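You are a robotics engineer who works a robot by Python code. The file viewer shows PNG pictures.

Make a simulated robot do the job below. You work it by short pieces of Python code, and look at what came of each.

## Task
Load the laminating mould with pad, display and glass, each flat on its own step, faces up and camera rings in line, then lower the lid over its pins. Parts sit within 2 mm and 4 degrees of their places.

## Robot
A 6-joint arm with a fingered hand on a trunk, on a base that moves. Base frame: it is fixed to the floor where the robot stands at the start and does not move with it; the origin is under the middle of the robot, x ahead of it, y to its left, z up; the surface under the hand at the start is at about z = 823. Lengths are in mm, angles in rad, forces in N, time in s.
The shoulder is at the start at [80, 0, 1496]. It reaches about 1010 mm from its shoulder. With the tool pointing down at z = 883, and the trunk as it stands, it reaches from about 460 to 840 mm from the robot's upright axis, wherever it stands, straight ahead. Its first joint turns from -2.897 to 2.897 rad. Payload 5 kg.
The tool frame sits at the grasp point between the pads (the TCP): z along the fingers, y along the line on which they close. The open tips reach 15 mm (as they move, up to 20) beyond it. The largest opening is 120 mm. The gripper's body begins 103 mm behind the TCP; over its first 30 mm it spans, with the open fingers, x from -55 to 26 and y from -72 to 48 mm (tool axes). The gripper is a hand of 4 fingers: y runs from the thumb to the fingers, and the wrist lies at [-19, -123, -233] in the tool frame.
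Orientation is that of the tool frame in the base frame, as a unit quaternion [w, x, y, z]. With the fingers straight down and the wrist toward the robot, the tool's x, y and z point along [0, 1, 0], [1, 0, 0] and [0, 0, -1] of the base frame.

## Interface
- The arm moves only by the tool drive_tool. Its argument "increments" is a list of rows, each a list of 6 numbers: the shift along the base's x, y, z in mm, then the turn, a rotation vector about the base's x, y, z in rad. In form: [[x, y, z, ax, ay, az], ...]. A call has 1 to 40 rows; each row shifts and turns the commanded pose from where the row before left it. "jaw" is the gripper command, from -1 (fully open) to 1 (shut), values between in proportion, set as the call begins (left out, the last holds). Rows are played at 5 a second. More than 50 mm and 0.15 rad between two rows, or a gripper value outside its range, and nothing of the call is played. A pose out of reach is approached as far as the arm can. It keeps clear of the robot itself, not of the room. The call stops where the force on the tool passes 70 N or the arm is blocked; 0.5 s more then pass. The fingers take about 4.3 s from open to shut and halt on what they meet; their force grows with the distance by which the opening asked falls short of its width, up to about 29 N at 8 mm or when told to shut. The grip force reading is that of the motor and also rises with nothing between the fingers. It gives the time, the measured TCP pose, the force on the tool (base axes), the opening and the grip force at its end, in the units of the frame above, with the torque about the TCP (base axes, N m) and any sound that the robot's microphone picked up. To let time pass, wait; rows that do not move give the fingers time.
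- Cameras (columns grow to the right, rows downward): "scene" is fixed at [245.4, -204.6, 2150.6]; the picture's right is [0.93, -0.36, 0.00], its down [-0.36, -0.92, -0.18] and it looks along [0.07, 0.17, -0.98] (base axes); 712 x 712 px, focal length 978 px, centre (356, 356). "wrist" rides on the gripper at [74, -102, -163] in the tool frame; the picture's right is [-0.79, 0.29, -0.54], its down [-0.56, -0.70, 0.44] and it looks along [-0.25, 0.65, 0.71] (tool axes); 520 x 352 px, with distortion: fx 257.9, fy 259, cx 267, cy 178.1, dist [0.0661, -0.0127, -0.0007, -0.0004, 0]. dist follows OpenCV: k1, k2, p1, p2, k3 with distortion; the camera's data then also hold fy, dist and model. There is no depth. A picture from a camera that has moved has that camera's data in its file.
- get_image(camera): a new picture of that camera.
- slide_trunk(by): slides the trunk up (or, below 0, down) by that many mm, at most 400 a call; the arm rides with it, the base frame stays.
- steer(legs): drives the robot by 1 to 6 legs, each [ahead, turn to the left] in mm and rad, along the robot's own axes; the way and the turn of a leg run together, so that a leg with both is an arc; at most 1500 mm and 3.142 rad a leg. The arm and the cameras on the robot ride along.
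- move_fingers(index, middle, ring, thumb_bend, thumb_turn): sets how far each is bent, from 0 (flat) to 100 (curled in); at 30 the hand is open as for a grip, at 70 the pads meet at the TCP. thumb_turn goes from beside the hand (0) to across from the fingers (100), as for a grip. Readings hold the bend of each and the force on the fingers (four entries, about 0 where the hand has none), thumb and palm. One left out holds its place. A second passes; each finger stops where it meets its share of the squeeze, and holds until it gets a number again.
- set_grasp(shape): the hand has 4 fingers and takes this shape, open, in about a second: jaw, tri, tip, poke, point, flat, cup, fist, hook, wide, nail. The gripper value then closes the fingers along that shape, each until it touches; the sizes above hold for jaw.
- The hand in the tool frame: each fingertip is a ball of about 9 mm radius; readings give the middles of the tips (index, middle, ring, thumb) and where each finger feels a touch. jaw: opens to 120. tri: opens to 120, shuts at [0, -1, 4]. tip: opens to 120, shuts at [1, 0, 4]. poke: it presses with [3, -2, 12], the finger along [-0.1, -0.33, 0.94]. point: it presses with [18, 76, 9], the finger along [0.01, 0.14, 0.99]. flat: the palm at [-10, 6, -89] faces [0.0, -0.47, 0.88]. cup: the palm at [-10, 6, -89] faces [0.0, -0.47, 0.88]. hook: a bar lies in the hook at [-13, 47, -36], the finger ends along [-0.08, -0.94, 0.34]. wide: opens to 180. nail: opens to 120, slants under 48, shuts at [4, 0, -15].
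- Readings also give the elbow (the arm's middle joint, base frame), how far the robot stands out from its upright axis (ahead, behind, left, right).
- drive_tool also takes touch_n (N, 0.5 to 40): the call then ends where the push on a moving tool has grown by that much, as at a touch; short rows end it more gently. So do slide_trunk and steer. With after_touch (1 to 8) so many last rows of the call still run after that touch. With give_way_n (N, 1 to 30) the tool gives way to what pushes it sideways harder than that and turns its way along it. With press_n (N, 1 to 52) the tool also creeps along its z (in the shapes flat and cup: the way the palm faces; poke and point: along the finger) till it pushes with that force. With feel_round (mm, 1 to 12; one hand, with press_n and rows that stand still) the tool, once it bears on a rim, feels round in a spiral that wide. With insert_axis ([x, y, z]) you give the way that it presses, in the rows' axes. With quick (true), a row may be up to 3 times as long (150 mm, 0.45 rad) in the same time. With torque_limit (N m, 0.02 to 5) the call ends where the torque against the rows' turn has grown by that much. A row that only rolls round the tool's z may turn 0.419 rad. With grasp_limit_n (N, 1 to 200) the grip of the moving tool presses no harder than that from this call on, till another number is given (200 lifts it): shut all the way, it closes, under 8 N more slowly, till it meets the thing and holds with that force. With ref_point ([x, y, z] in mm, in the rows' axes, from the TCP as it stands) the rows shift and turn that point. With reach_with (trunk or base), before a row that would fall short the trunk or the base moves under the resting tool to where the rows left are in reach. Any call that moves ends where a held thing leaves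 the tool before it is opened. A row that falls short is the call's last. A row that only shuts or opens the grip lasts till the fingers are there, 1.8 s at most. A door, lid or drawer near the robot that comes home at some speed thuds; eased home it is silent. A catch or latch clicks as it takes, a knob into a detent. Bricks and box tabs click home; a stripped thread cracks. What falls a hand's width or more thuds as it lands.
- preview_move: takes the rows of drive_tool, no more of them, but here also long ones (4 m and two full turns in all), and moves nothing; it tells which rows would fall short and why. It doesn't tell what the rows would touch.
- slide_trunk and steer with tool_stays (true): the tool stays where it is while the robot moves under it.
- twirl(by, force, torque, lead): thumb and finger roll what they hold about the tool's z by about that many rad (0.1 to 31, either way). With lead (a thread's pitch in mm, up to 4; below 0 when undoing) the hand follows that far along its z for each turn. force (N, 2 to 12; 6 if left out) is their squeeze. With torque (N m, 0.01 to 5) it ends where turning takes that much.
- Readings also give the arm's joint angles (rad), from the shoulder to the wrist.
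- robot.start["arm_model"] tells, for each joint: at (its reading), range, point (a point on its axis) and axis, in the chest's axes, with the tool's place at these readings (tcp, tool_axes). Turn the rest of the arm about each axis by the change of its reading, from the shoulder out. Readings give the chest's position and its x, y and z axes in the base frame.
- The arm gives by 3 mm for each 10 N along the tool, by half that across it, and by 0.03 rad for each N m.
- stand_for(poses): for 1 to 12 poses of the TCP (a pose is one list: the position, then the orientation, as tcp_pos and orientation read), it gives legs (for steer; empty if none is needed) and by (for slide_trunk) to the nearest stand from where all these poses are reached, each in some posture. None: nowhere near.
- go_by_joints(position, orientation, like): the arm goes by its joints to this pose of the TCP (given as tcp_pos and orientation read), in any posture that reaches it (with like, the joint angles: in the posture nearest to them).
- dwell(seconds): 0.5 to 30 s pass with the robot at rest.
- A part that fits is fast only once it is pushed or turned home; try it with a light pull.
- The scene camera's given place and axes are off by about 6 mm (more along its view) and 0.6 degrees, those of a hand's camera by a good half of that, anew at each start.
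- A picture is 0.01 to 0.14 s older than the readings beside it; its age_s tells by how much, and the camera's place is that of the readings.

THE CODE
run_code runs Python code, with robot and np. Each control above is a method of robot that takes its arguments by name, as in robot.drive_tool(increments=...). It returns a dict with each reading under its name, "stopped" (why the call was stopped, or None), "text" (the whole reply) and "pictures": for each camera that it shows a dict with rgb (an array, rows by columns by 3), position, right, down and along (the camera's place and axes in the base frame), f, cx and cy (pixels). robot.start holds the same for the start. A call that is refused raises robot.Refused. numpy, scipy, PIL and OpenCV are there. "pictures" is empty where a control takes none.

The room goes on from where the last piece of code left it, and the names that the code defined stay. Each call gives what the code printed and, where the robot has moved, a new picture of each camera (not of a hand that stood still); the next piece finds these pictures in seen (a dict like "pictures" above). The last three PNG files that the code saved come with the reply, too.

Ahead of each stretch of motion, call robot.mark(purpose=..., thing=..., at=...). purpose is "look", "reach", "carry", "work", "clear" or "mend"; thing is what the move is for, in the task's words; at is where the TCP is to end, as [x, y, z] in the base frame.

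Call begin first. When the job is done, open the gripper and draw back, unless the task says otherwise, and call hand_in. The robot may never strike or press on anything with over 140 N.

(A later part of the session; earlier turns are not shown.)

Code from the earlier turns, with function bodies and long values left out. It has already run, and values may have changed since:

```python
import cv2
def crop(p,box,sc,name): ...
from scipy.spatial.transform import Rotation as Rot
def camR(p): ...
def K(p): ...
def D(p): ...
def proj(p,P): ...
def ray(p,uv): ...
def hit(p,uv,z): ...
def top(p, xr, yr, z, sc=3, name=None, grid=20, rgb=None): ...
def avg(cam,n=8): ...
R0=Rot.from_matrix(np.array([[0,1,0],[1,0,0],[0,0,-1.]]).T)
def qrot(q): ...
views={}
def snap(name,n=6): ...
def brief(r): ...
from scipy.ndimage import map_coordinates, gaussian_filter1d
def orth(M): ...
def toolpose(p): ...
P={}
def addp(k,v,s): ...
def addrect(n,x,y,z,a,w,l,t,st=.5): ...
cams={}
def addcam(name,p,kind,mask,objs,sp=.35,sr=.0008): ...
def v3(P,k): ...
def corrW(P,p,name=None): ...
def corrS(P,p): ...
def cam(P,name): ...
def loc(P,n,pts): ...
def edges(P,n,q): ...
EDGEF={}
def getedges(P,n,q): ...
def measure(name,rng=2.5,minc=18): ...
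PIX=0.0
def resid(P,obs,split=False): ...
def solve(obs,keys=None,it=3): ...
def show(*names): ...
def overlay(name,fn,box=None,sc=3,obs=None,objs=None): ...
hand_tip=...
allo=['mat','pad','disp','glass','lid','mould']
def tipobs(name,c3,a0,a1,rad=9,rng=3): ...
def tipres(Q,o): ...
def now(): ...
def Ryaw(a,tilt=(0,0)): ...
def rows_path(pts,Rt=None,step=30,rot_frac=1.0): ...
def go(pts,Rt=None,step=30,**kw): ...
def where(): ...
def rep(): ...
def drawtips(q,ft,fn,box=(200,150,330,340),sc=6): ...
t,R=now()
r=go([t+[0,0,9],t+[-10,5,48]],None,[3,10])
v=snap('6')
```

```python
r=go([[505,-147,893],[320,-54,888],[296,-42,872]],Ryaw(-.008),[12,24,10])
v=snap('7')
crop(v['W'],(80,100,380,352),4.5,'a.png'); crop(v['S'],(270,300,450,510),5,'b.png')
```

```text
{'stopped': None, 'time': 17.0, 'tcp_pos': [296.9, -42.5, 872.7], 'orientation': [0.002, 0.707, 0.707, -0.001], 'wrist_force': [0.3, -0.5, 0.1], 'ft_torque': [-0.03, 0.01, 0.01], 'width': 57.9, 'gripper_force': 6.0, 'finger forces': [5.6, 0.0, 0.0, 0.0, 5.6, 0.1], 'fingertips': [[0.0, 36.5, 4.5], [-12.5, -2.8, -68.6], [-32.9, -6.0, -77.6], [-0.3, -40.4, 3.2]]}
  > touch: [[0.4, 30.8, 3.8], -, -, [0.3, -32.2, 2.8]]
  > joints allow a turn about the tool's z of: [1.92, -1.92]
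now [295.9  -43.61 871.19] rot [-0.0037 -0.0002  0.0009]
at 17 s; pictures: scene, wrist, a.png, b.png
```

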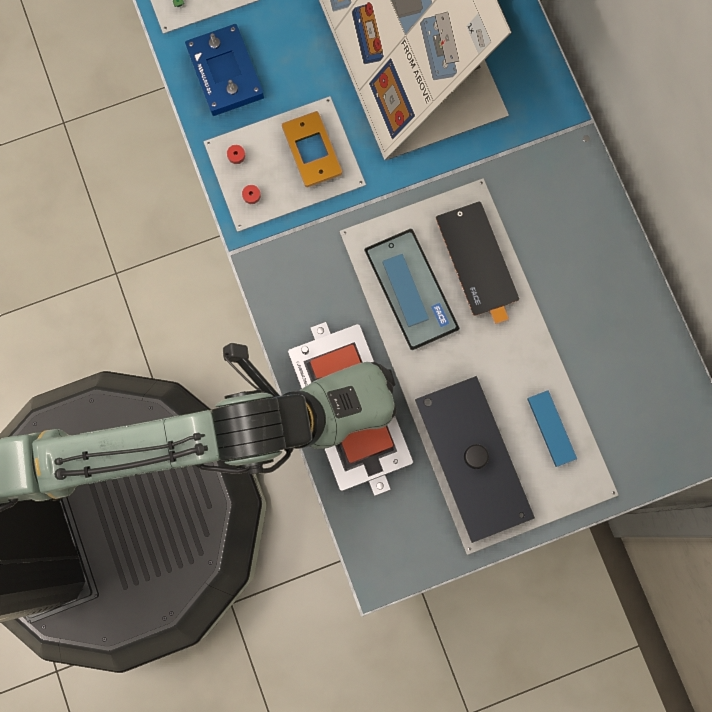

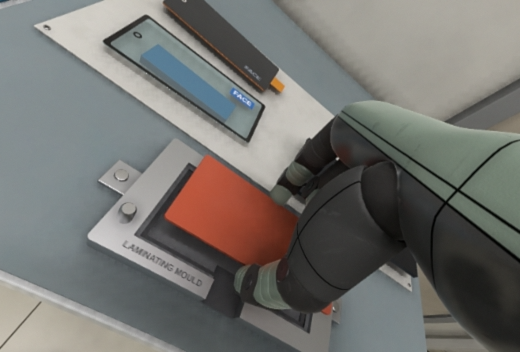

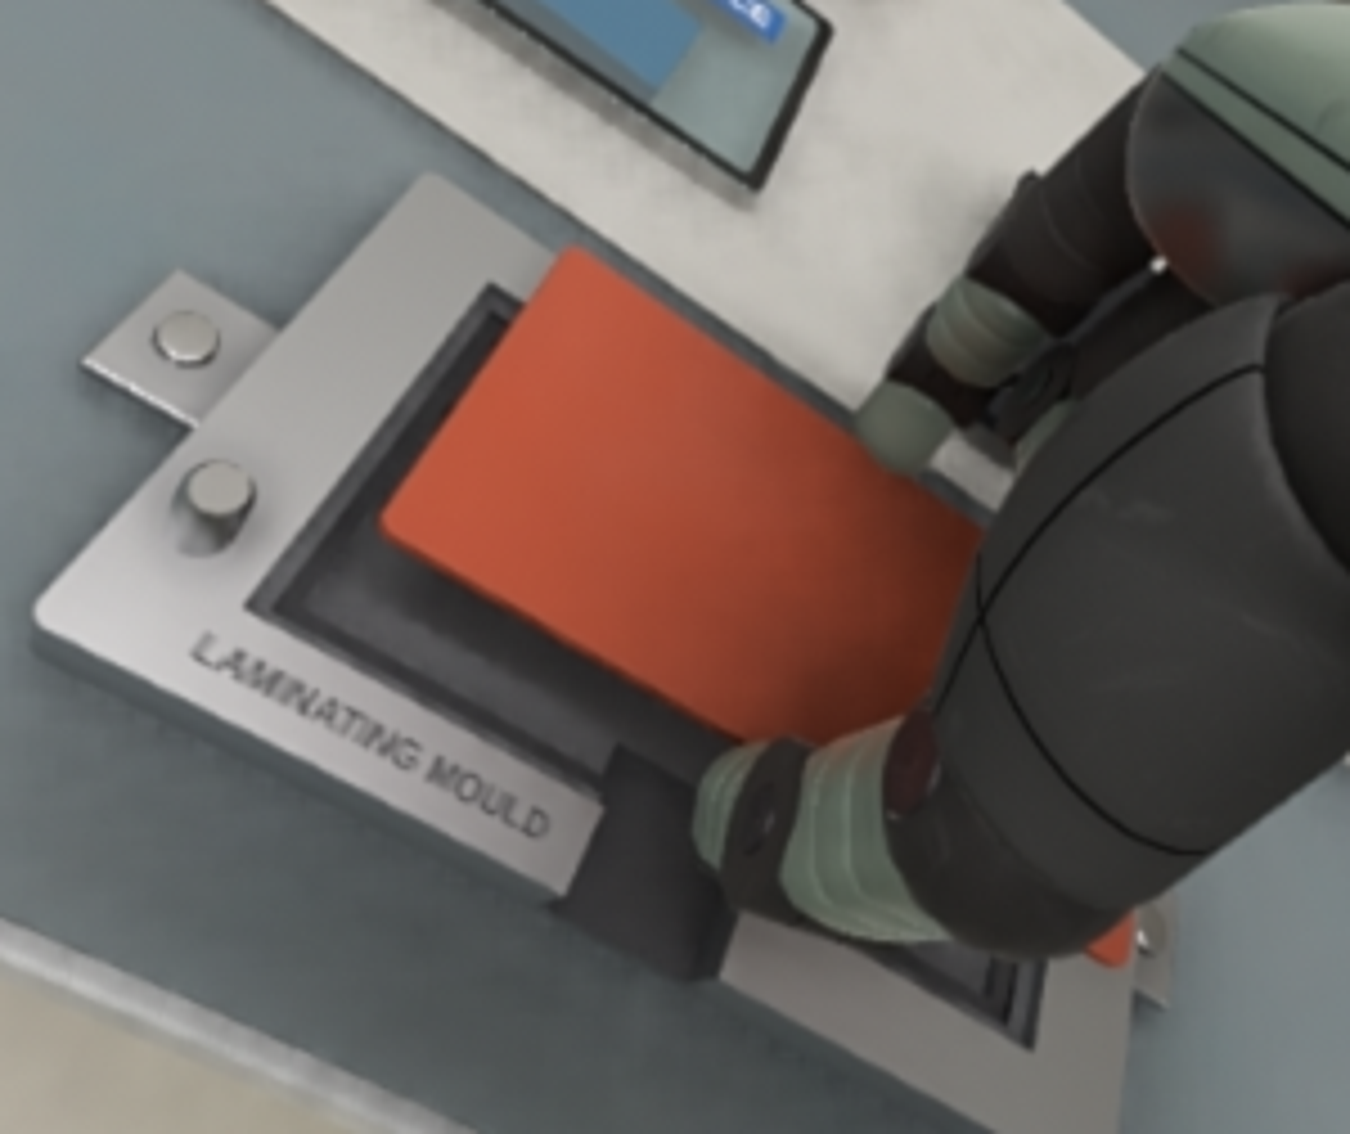

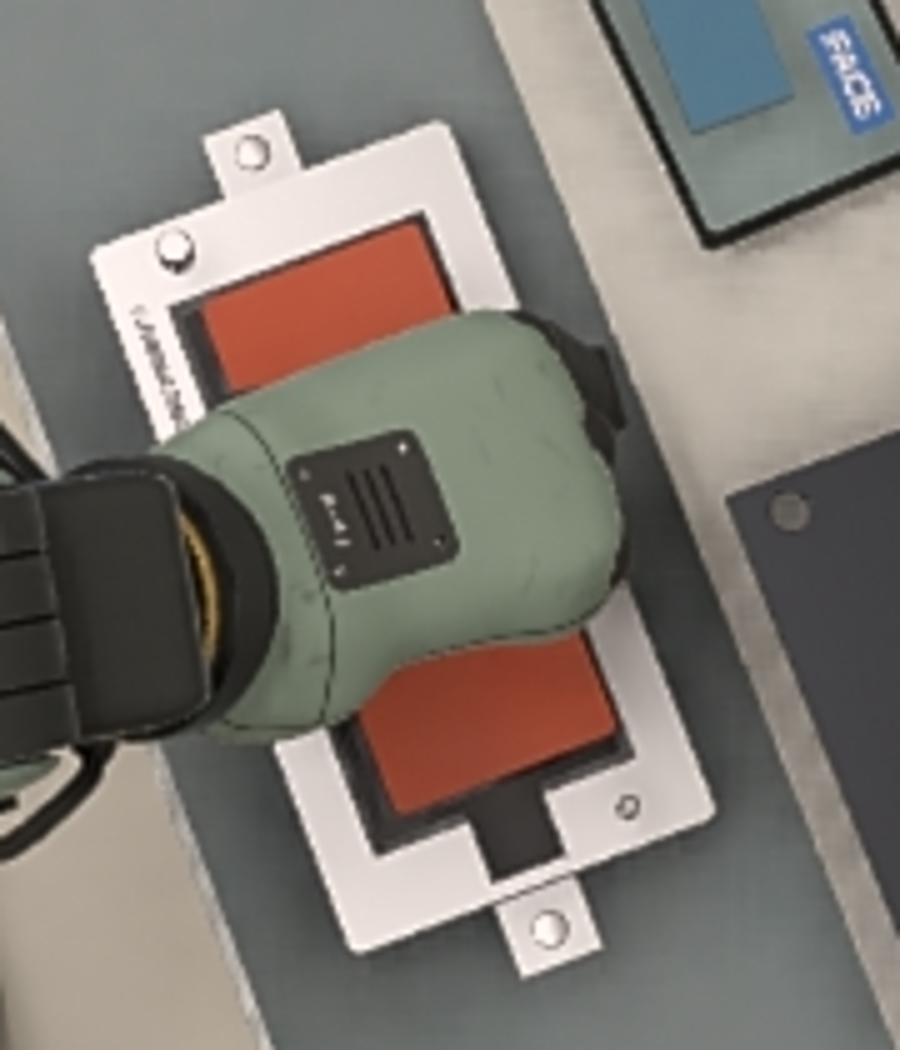

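```python
GAM=2.2
def measure(name,rng=2.5,minc=10):
    c=cams[name]; q=cam(P,name); img=(c['p']['f32']/255)**GAM; H,W=img.shape[:2]; out=[]
    for n in c['objs']:
        mask=c['mask'].copy()
        for oc in c.get('occ',[]):
            if oc!=n and not n.startswith('h'):
                m=np.zeros_like(mask); cv2.fillPoly(m,[cv2.convexHull(np.round(proj(q,corners(P,oc))).astype(np.int32))],1); mask|=cv2.dilate(m,np.ones((7,7) if c['kind']=='W' else (5,5),np.uint8))
        for k,(A,B) in getedges(P,n,q).items():
            if (n,k) in c.get('skip',()): continue
            ts=np.linspace(0,1,400); uv=proj(q,A+ts[:,None]*(B-A)); 
            ok=(uv[:,0]>4)&(uv[:,0]<W-5)&(uv[:,1]>4)&(uv[:,1]<H-5)
            sel=[];lastp=None
            for i in np.where(ok)[0]:
                if mask[int(uv[i,1]),int(uv[i,0])]: continue
                if lastp is None or np.linalg.norm(uv[i]-lastp)>=1.2: sel.append(i); lastp=uv[i]
            if len(sel)<3: continue
            ts=ts[sel]; uv=uv[sel]; tg=proj(q,A+(ts[:,None]+1e-3)*(B-A))-uv; tg/=np.linalg.norm(tg,axis=1)[:,None]; nr=np.c_[-tg[:,1],tg[:,0]]
            ss=np.arange(-rng-2.5,rng+2.51,.1); pts=uv[:,None]+ss[None,:,None]*nr[:,None]+PIX
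            prof=np.stack([map_coordinates(img[...,ch],[pts[...,1],pts[...,0]],order=1,mode='nearest') for ch in range(3)],-1)
            g=gaussian_filter1d(prof,6,axis=1,order=1)*10; gm=np.linalg.norm(g,axis=-1); gm[:,np.abs(ss)>rng]=0
            g2=np.linalg.norm(gaussian_filter1d(prof**(1/GAM)*255,6,axis=1,order=1)*10,axis=-1)
            j=gm.argmax(1); ii=np.arange(len(j)); good=(g2[ii,j]>minc)&(np.abs(ss[j])<rng-.15)
            if good.sum()<3: continue
            sg=np.sign(g[ii,j].sum(-1))
            out.append(dict(cam=name,obj=n,k=k,t=ts[good],uv=(uv+ss[j][:,None]*nr)[good],n=nr[good],sg=sg[good]))
    return out
BASE={}
def hR(P,n): return (Rot.from_rotvec([P[n+'.rx'],P[n+'.ry'],0])*Rot.from_rotvec([0,0,P[n+'.a']])).as_matrix()
def hT(P,n): return np.array([P[n+'.x'],P[n+'.y'],P[n+'.z']])
def corners(P,n):
    b=BASE[n]; w,l,t=P[b+'.w']/2,P[b+'.l']/2,P[b+'.t']
    return np.array([[a*w,c*l,z] for z in(0,-t) for a,c in((1,1),(1,-1),(-1,-1),(-1,1))])@hR(P,n).T+hT(P,n)
def hedges(P,n,q):
    b=BASE[n]; w,l,t=P[b+'.w']/2,P[b+'.l']/2,P[b+'.t']; R=hR(P,n); T=hT(P,n); cx,cy,_=R.T@(q['position']-T); E={}; m=3.5
    for s in(1,-1):
        z=-t if s*cx>w else 0; E['x%+d'%s]=[[s*w,-l+m,z],[s*w,l-m,z]]
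        z=-t if s*cy>l else 0
        if b=='disp' and s<0: E['y-a']=[[-w+m,-l,z],[-14,-l,z]];E['y-b']=[[14,-l,z],[w-m,-l,z]]
        else: E['y%+d'%s]=[[-w+m,s*l,z],[w-m,s*l,z]]
    return {k:np.array(e)@R.T+T for k,e in E.items()}
def addheld(n,b,T,R,stilt=.03):
    BASE[n]=b; EDGEF[n]=hedges; rv=Rot.from_matrix(R).as_rotvec()
    for k,val,s in zip(('x','y','z','rx','ry','a'),(*T,*rv),(5,5,5,stilt,stilt,.05)): addp(n+'.'+k,val,s)
def inhand(n,w):
    q=cam(P,w); return q['Rt'].T@(hT(P,n)-q['tcp']),q['Rt'].T@hR(P,n)
def predict(w,ih):
    q=cam(P,w); return q['tcp']+q['Rt']@ih[0],q['Rt']@ih[1]
hand_grip=[[(520,125),(345,95),(305,135),(266,188),(272,208),(290,212),(298,212),(284,256),(240,261),(230,278),(236,302),(280,316),(305,317),(322,306),(332,300),(405,260),(470,352),(520,352)]]
ih=(np.array([0,-.5,4.]),R0.as_matrix().T)
addcam('w5',views['5']['W'],'W',hand_grip,['mat','lid','disp','h5']); cams['w5']['skip']={('disp','y-a'),('disp','y-b')}; addheld('h5','pad',*predict('w5',ih),stilt=.002)
addcam('s5',views['5']['S'],'S',[[(220,422),(470,425),(478,410),(450,380),(465,366),(485,375),(515,412),(545,395),(590,378),(625,400),(612,445),(555,478),(530,500),(220,505)]],['h5'])
addcam('w7',v['W'],'W',hand_grip,['mat','glass','disp','mould','h7']); cams['w7']['occ']=['h7']; cams['w7']['skip']={('disp','y-a'),('disp','y-b'),('disp','x-1'),('glass','x-1')}; addheld('h7','pad',*predict('w7',ih))
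smask_mould=[[(200,395),(300,385),(312,376),(368,358),(398,368),(400,415),(388,430),(350,438),(335,450),(300,452),(200,475)]]
addcam('s7',v['S'],'S',smask_mould,['mat','glass','disp','lid','h7'])
for rng in (3,2,1.5):
    obs=sum([measure(n,min(rng,1.5) if n=='s7' else rng) for n in cams],[]); solve(obs,it=2)
show('S','W','tip','w4','w5','w7',*allo,'h5','h7'); rep()
for n,w in(('h5','w5'),('h7','w7')):
    a,b=inhand(n,w); print(a.round(2),Rot.from_matrix(R0.as_matrix()@b).as_rotvec().round(4))
overlay('w7','a.png',(80,120,350,352),5,obs);overlay('s7','b.png',(280,315,420,500),6,obs)
```

```text
S t0=-10.18±2.11 r0=-0.0046±0.0010 t1=-2.78±1.53 r1=-0.0020±0.0014 t2=2.71±1.77 r2=0.0061±0.0013 b=-0.18±0.02
W t0=0.47±0.61 r0=0.0017±0.0008 t1=-1.60±1.19 r1=0.0031±0.0006 t2=1.30±1.18 r2=-0.0033±0.0013 b=-0.35±0.02
tip r=8.55±0.30
w4 t0=-0.15±0.17 r0=0.0007±0.0005 t1=-0.28±0.17 r1=-0.0005±0.0007 t2=0.25±0.17 r2=-0.0002±0.0005
w5 t0=0.59±0.17 r0=-0.0003±0.0005 t1=0.10±0.17 r1=-0.0003±0.0007 t2=0.29±0.18 r2=0.0010±0.0005
w7 t0=0.05±0.27 r0=0.0008±0.0005 t1=0.58±0.29 r1=0.0002±0.0006 t2=0.53±0.19 r2=-0.0002±0.0005
mat x=478.93±1.21 y=-43.57±0.57 z=824.93±1.20 a=-0.0007±0.0013 w=220.75±0.26 l=481.18±0.53 t=0.38±0.19
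pad x=536.36±1.22 y=-164.90±0.56 z=836.05±1.21 a=0.0382±0.0014 w=62.31±0.14 l=146.42±0.17 t=0.26±0.27
disp x=533.92±1.23 y=88.31±0.58 z=835.70±1.20 a=-0.0231±0.0014 w=68.28±0.11 l=152.31±0.19 t=-0.20±0.23
glass x=432.10±1.22 y=79.89±0.60 z=835.24±1.20 a=0.0545±0.0014 w=74.10±0.13 l=159.31±0.20 t=0.95±0.36
lid x=423.78±1.21 y=-168.79±0.59 z=841.92±1.21 a=-0.0004±0.0013 w=89.75±0.14 l=204.24±0.24 t=3.77±0.47
mould x=293.45±1.22 y=-43.23±0.65 z=838.06±1.20 a=-0.0011±0.0013 w=105.15±0.14 l=205.00±0.24 t=15.00±3.00 pw=75.16±0.11 pl=160.30±0.20 nw=29.30±0.09
h5 x=535.29±1.22 y=-164.98±0.56 z=836.60±1.20 rx=0.0010±0.0015 ry=-0.0009±0.0016 a=0.0401±0.0018
h7 x=295.25±1.22 y=-44.11±0.65 z=868.52±1.21 rx=0.0099±0.0033 ry=-0.0002±0.0038 a=0.0073±0.0019
w1 mat y-1 21 -0.25 0.12
w1 pad y+1 21 0.49 0.33
w1 pad x-1 23 -0.23 0.25
w2 pad y+1 33 0.25 0.14
w2 disp y-a 13 0.28 0.21
w7 mat x+1 102 -0.03 0.53
w7 mat y-1 8 -0.03 0.53
w7 h7 y-1 8 -0.04 1.0
[-1.31  0.07  4.66] [0.0017 0.0007 0.0092]
[-1.08 -0.7   3.21] [ 0.0127 -0.0002  0.0066]
at 17 s; pictures: a.png, b.png
```

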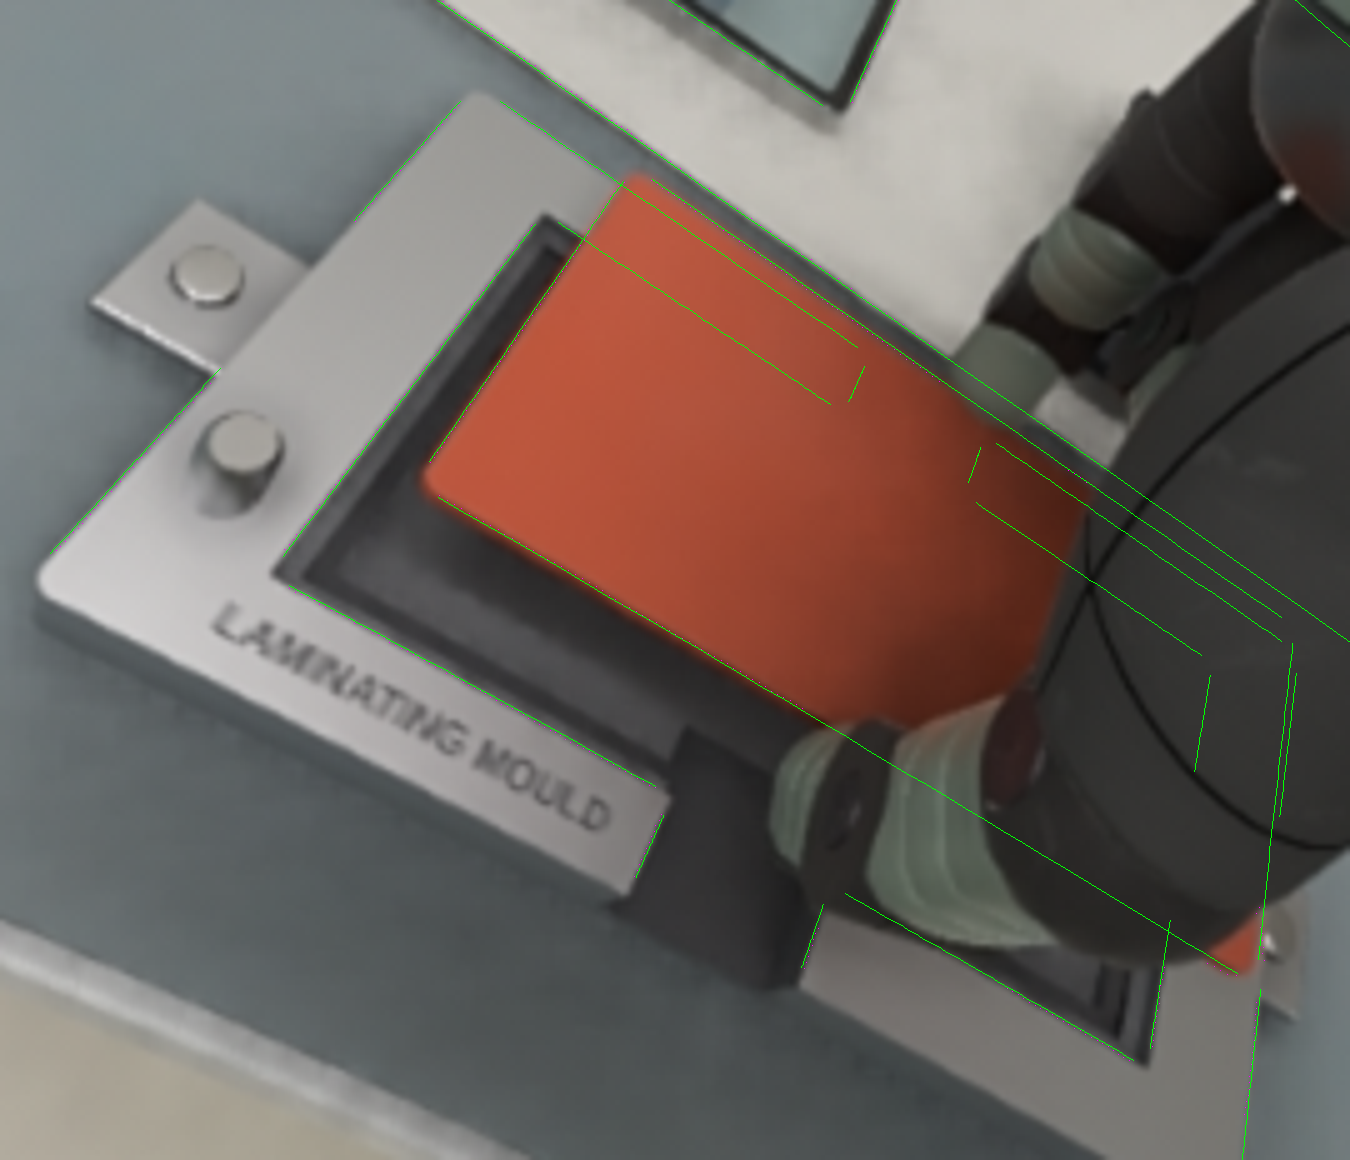

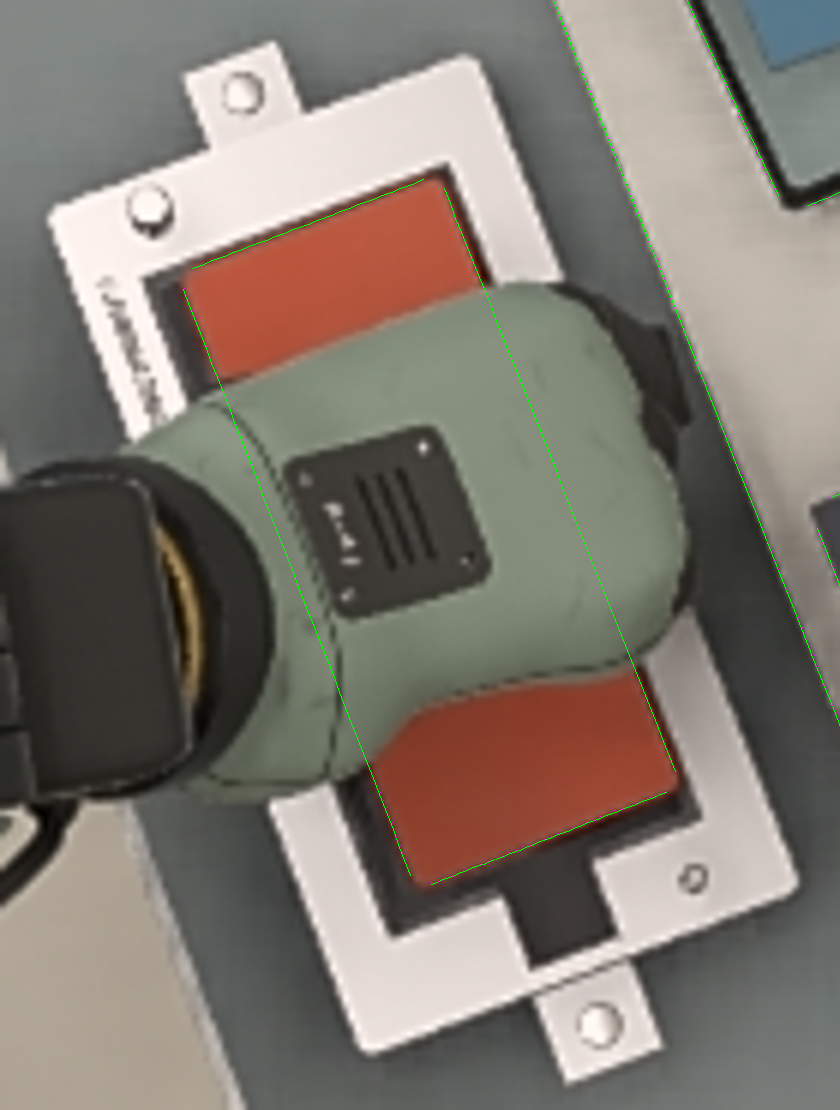

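```python
import inspect
_measure=measure
def measure(name,rng=2.5,minc=10):
    c=cams[name]; objs=c['objs']; p=c['p']; red=[o for o in objs if BASE.get(o,o)=='pad']
    try:
        c['objs']=[o for o in objs if o not in red]; out=_measure(name,rng,minc)
        if red:
            f=p['f32']; rr=np.clip(f[...,0]-f[...,1],-20,255)+30; c['p']=dict(p,f32=np.dstack([rr]*3)); c['objs']=red
            o2=_measure(name,rng,minc)
            for o in o2: o['sg']=o['sg']*0
            out+=o2
    finally: c['objs']=objs; c['p']=p
    return out
cams['w7']['skip']|={('mat','x+1'),('mat','y-1')}
GAM=1.0
for rng in (2,2):
    obs=sum([measure(n,rng) for n in cams],[]); solve(obs,it=2)
show('S','W','tip','w4','w5','w7',*allo,'h5','h7'); rep()
for n,w in(('h5','w5'),('h7','w7')):
    a,b=inhand(n,w); print(a.round(2),Rot.from_matrix(R0.as_matrix()@b).as_rotvec().round(4))
q=cam(P,'w7'); 
top(q,(230,355),(-160,75),P['mould.z'],6,'a.png',0,rgb=np.clip((q['f32']/255)**.6*380-70,0,255).astype(np.float32))
q=cam(P,'s3'); 
top(q,(230,355),(-160,75),P['mould.z'],6,'b.png',0,rgb=np.clip((q['f32']/255)**.6*380-70,0,255).astype(np.float32))
```

```text
S t0=-11.17±2.03 r0=-0.0040±0.0010 t1=-3.31±1.49 r1=-0.0028±0.0013 t2=1.10±1.77 r2=0.0057±0.0013 b=0.05±0.03
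W t0=0.60±0.62 r0=0.0020±0.0008 t1=-1.45±1.19 r1=0.0026±0.0006 t2=1.33±1.18 r2=-0.0028±0.0013 b=-0.02±0.04
tip r=8.54±0.30
w4 t0=-0.17±0.17 r0=0.0007±0.0005 t1=-0.25±0.17 r1=-0.0003±0.0007 t2=0.20±0.18 r2=-0.0005±0.0005
w5 t0=0.60±0.17 r0=-0.0003±0.0005 t1=0.14±0.17 r1=-0.0001±0.0007 t2=0.20±0.18 r2=0.0006±0.0005
w7 t0=0.12±0.27 r0=0.0008±0.0006 t1=0.55±0.29 r1=-0.0000±0.0006 t2=0.57±0.21 r2=0.0000±0.0005
mat x=478.84±1.21 y=-43.58±0.57 z=825.02±1.20 a=-0.0010±0.0013 w=220.09±0.27 l=480.22±0.54 t=0.40±0.20
pad x=536.22±1.22 y=-164.79±0.56 z=836.56±1.20 a=0.0393±0.0014 w=62.10±0.11 l=146.26±0.17 t=1.55±0.21
disp x=533.83±1.23 y=88.13±0.58 z=835.82±1.20 a=-0.0235±0.0014 w=68.53±0.12 l=152.53±0.20 t=-0.05±0.23
glass x=432.08±1.22 y=79.70±0.60 z=835.52±1.20 a=0.0541±0.0014 w=74.22±0.14 l=159.18±0.20 t=1.01±0.36
lid x=423.70±1.21 y=-168.67±0.59 z=842.00±1.21 a=-0.0013±0.0013 w=90.04±0.14 l=204.33±0.24 t=3.76±0.49
mould x=293.55±1.22 y=-43.22±0.65 z=838.16±1.21 a=-0.0012±0.0013 w=104.68±0.16 l=204.48±0.25 t=15.00±3.00 pw=75.41±0.12 pl=160.51±0.20 nw=29.53±0.10
h5 x=535.17±1.22 y=-164.84±0.56 z=836.93±1.20 rx=-0.0001±0.0015 ry=-0.0010±0.0017 a=0.0385±0.0018
h7 x=295.45±1.21 y=-44.05±0.65 z=868.29±1.20 rx=0.0114±0.0025 ry=-0.0034±0.0033 a=0.0073±0.0017
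w1 mat y-1 21 -0.44 0.1
w2 mat y-1 15 0.04 0.5
w2 disp y-a 13 0.25 0.19
w3 lid x+1 112 -0.05 0.41
s7 h7 x+1 23 -0.3 0.05
[-1.21 -0.05  4.24] [0.0006 0.0005 0.0079]
[-0.98 -0.58  3.47] [ 0.0143 -0.0032  0.0064]
at 17 s; pictures: a.png, b.png
```

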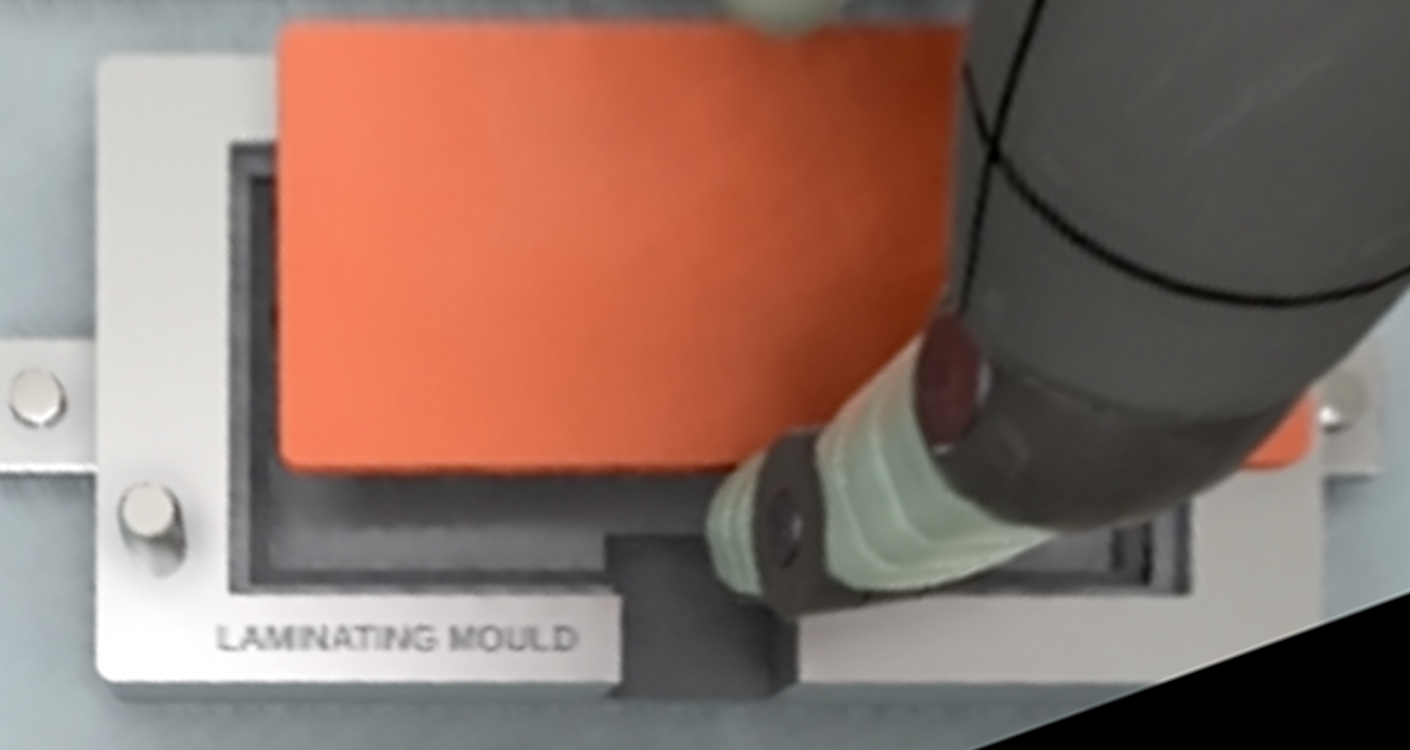

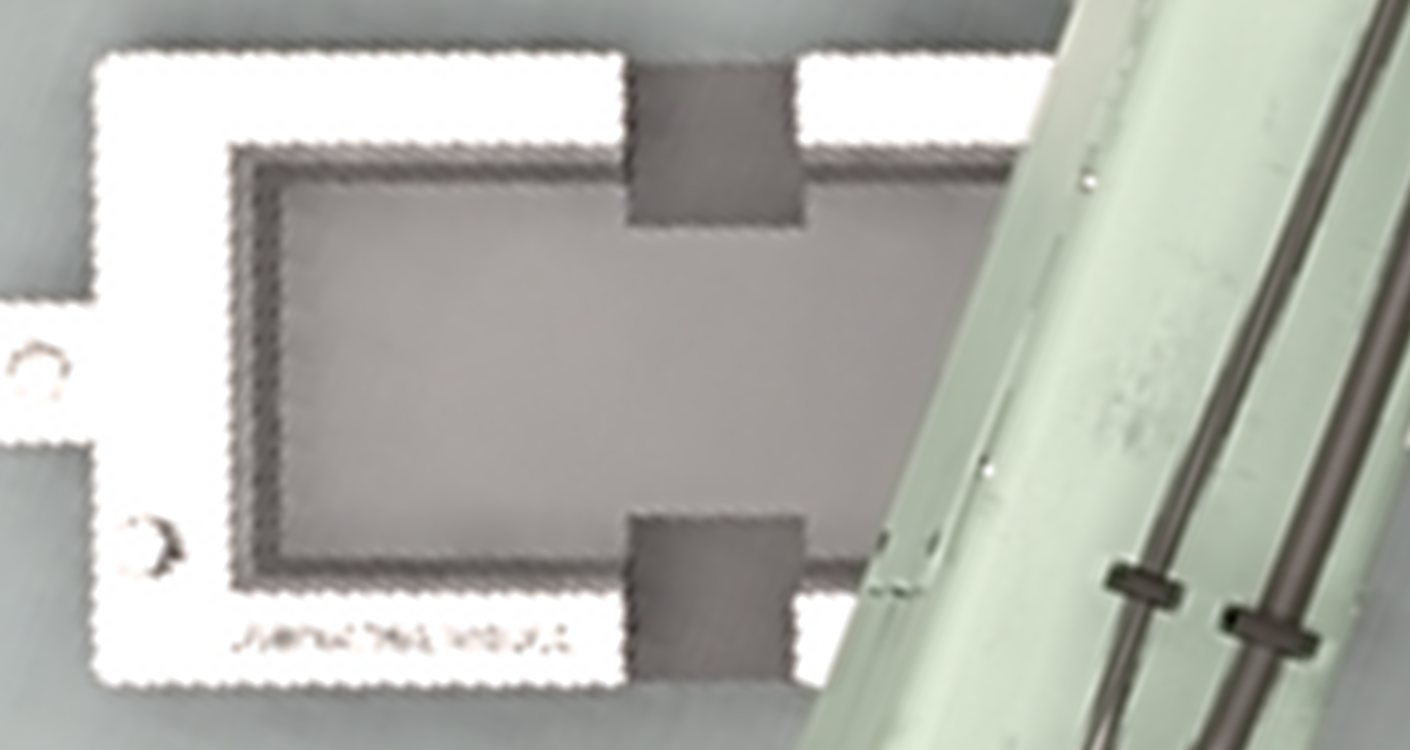

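```python
def align_rows(n,w,ztop,nrows,off=(0,0),gain=1.0,tilt=True,frac=.6,yaw=None):
    q=cam(P,w); Rd=Rot.from_rotvec([0,0,P['mould.a'] if yaw is None else yaw]).as_matrix()@hR(P,n).T; rv=Rot.from_matrix(Rd).as_rotvec()*gain
    if not tilt: rv[:2]=0
    T=hT(P,n); Tn=np.array([P['mould.x']+off[0],P['mould.y']+off[1],ztop]); d=Tn+Rot.from_rotvec(rv).apply(q['tcp']-T)-q['tcp']
    m=max(1,int(round(nrows*frac))); print('shift',d.round(2),'turn',rv.round(4))
    return [[float(x) for x in ([d[0]*gain/m,d[1]*gain/m,d[2]/nrows,*(rv/m)] if i<m else [0,0,d[2]/nrows,0,0,0])] for i in range(nrows)]
def look(i,b,ih,rngs=(2.5,1.5),wmask=None,stilt=.03,pose=None,smask=None):
    global obs
    i=str(i); v=snap(i); h='h'+i
    addcam('w'+i,v['W'],'W',wmask or hand_grip,['mould',h]); cams['w'+i]['occ']=[h]; addheld(h,b,*(pose or predict('w'+i,ih)),stilt=stilt)
    addcam('s'+i,v['S'],'S',smask or smask_mould,[h])
    return refit(i,rngs)
def refit(i,rngs=(1.5,)):
    i=str(i); h='h'+i
    keys=[k for k in P if k.split('.')[0] in(h,'w'+i)]
    for rng in rngs:
        o=measure('w'+i,rng)+measure('s'+i,min(rng,1.5)); solve(o,keys,2)
    for oo,rr in zip(o,resid(P,o)):
        if oo['obj']==h or abs(np.median(rr))>.2: print(' ',oo['cam'],oo['obj'],oo['k'],len(rr),round(np.median(rr),2),round(rr.std(),2),end=';')
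    print(); show(h,'w'+i); print('REL',(hT(P,h)-hT(P,'mould')).round(2),'yaw',round(P[h+'.a']-P['mould.a'],4))
    a,bb=inhand(h,'w'+i); print('inhand',a.round(2),Rot.from_matrix(R0.as_matrix()@bb).as_rotvec().round(4))
    overlay('w'+i,'a.png',(80,110,360,352),5,o);overlay('s'+i,'b.png',(280,315,420,500),6,o)
    return o
rows=align_rows('h7','w7',843.0,8)
r=robot.drive_tool(increments=rows,touch_n=3,grasp_limit_n=3); brief(r); where()
o8=look(8,'pad',inhand('h7','w7'))
```

```text
shift [ -1.88   0.86 -25.31] turn [-0.0114  0.0035 -0.0085]
{'stopped': None, 'time': 19.1, 'tcp_pos': [294.7, -41.8, 846.4], 'orientation': [0.002, 0.71, 0.704, -0.006], 'wrist_force': [-0.4, -0.4, -0.8], 'ft_torque': [-0.03, 0.01, -0.01], 'width': 58.4, 'gripper_force': 3.0, 'finger forces': [3.0, 0.0, 0.0, 0.0, 3.1, 0.1], 'fingertips': [[0.3, 38.0, 4.9], [-11.8, -3.3, -63.7], [-32.6, -6.4, -73.1], [-0.8, -39.7, 3.9]]}
  > touch: [[-0.2, 30.9, 4.8], -, -, [-0.5, -30.3, 4.1]]
  > joints allow a turn about the tool's z of: [2.094, -2.094]
now [295.32 -42.17 845.4 ] rot [-0.0091  0.0048 -0.0067]
  w8 h8 x+1 57 0.02 0.06;  w8 h8 y+1 53 0.1 0.1;  w8 h8 x-1 60 0.0 0.17;  w8 h8 y-1 7 0.02 0.2;  s8 h8 x+1 23 -0.37 0.04;  s8 h8 y+1 34 0.08 0.05;  s8 h8 x-1 21 0.23 0.07;  s8 h8 y-1 34 -0.2 0.06;
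h8 x=294.01±0.07 y=-44.01±0.04 z=842.23±0.12 rx=0.0097±0.0024 ry=0.0101±0.0028 a=-0.0028±0.0012
w8 t0=-1.07±0.04 r0=-0.0002±0.0006 t1=-0.51±0.02 r1=0.0002±0.0007 t2=0.42±0.06 r2=-0.0011±0.0004
REL [ 0.46 -0.78  4.08] yaw -0.0016
inhand [-1.3  -0.22  3.59] [0.019  0.0052 0.005 ]
at 19 s; pictures: scene, wrist, a.png, b.png
```

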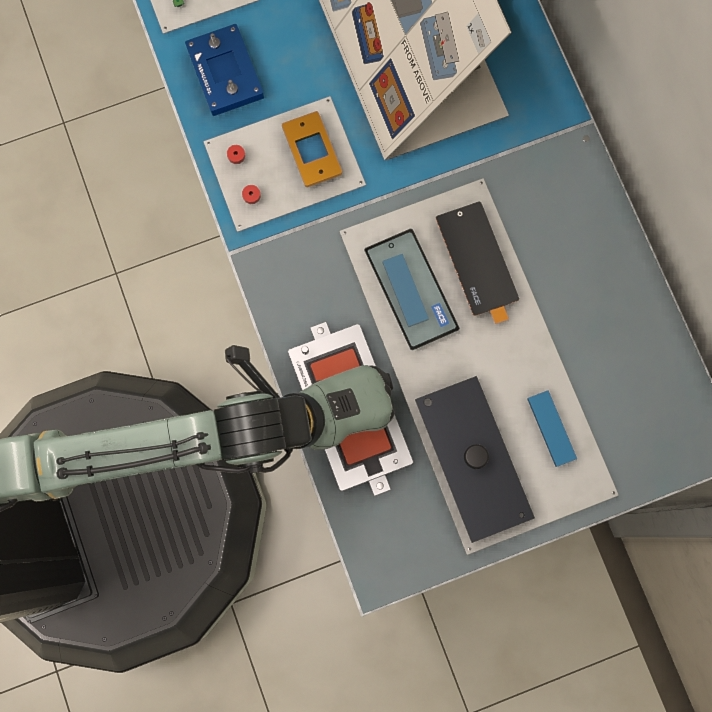

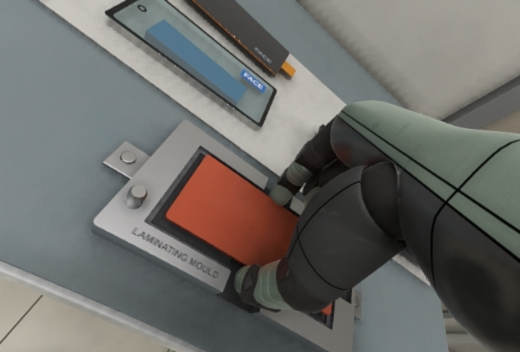

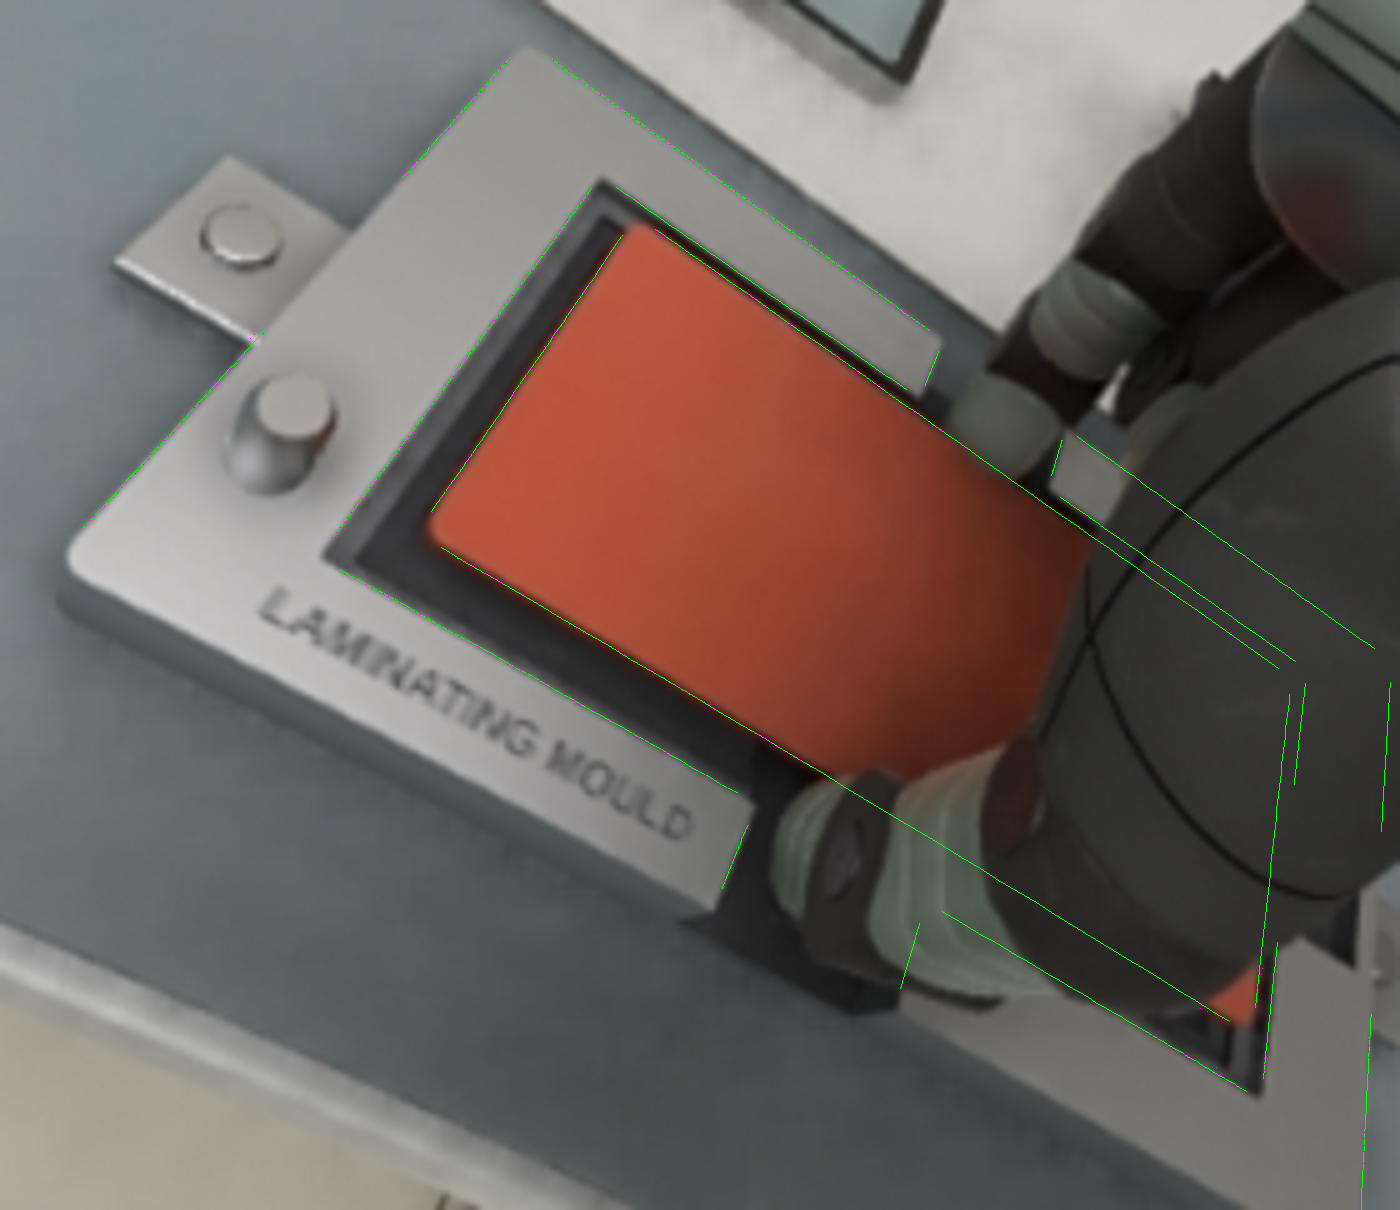

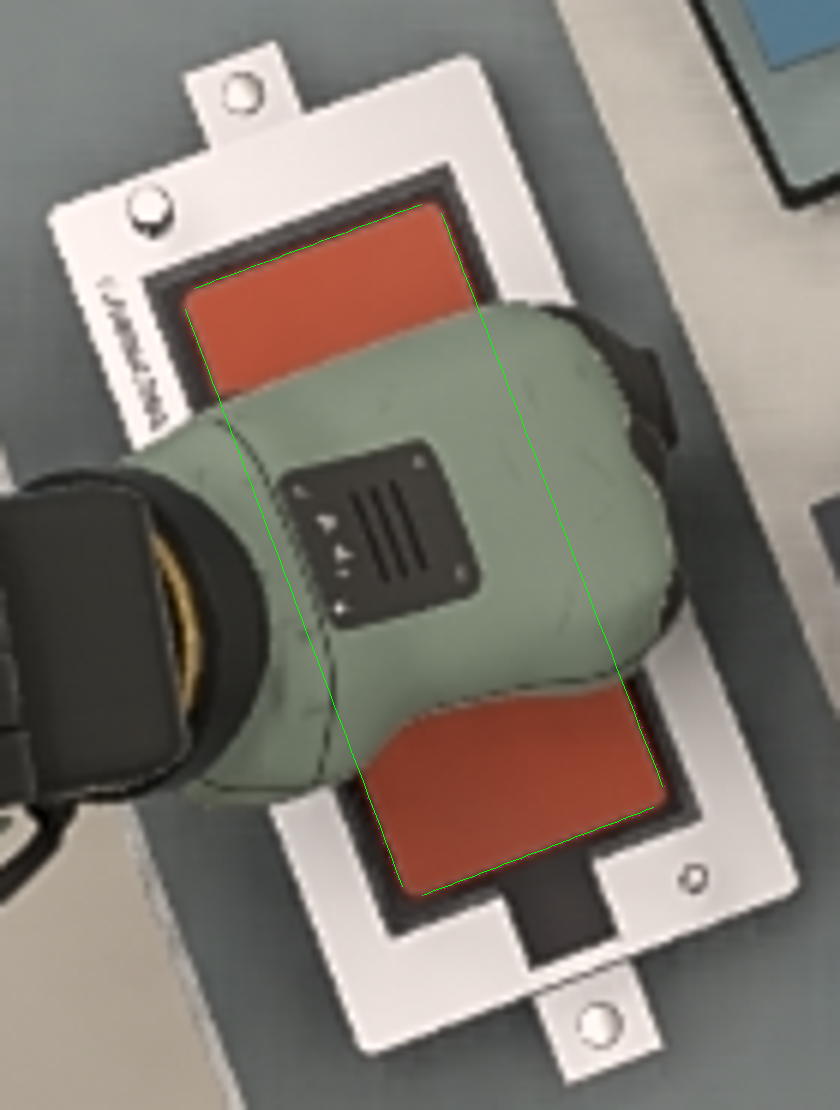

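```python
rows=[[-.46/3,.78/3,-1,-.01/3,-.003/3,.0016/3]]*3+[[0,0,-1,0,0,0]]*8
r=robot.drive_tool(increments=rows,touch_n=2.5); brief(r); where()
o9=look(9,'pad',inhand('h8','w8'))
```

```text
{'stopped': "stopped in row 7: the force on the tool changed by as much as was asked; the commanded pose now lies on the row's line, as far along as the tool got", 'time': 21.0, 'tcp_pos': [294.4, -40.6, 842.2], 'orientation': [0.004, 0.71, 0.704, -0.008], 'wrist_force': [-0.9, -0.6, 0.3], 'ft_torque': [-0.01, -0.02, 0.0], 'width': 58.0, 'gripper_force': 2.9, 'finger forces': [4.0, 0.0, 0.0, 0.1, 3.2, 0.1], 'fingertips': [[0.2, 36.4, 4.6], [-11.8, -3.3, -63.7], [-32.6, -6.4, -73.1], [-0.8, -39.7, 3.9]]}
  > touch: [[0.6, 32.7, 6.9], -, -, [-0.6, -32.4, 3.3]]
  > joints allow a turn about the tool's z of: [2.094, -2.094]
  > stopped in row 7: the force on the tool changed by as much as was asked; the commanded pose now lies on the row's line, as far along as the tool got
now [293.14 -40.15 841.61] rot [-0.0175  0.0061 -0.0089]
  w9 mould oy-1-1 8 -0.21 0.16;  w9 h9 x+1 58 0.01 0.07;  w9 h9 y+1 53 0.09 0.06;  w9 h9 x-1 60 0.0 0.14;  w9 h9 y-1 8 -0.02 0.31;  s9 h9 x+1 22 -0.29 0.04;  s9 h9 y+1 34 0.11 0.06;  s9 h9 x-1 22 0.2 0.05;  s9 h9 y-1 34 -0.2 0.06;
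h9 x=293.42±0.07 y=-42.71±0.04 z=838.77±0.11 rx=0.0018±0.0023 ry=0.0139±0.0027 a=-0.0040±0.0011
w9 t0=0.65±0.04 r0=-0.0001±0.0006 t1=-1.13±0.02 r1=0.0002±0.0007 t2=0.89±0.06 r2=-0.0001±0.0004
REL [-0.13  0.52  0.61] yaw -0.0028
inhand [-1.36 -0.34  3.76] [0.0193 0.0076 0.0052]
at 21 s; pictures: scene, wrist, a.png, b.png
```

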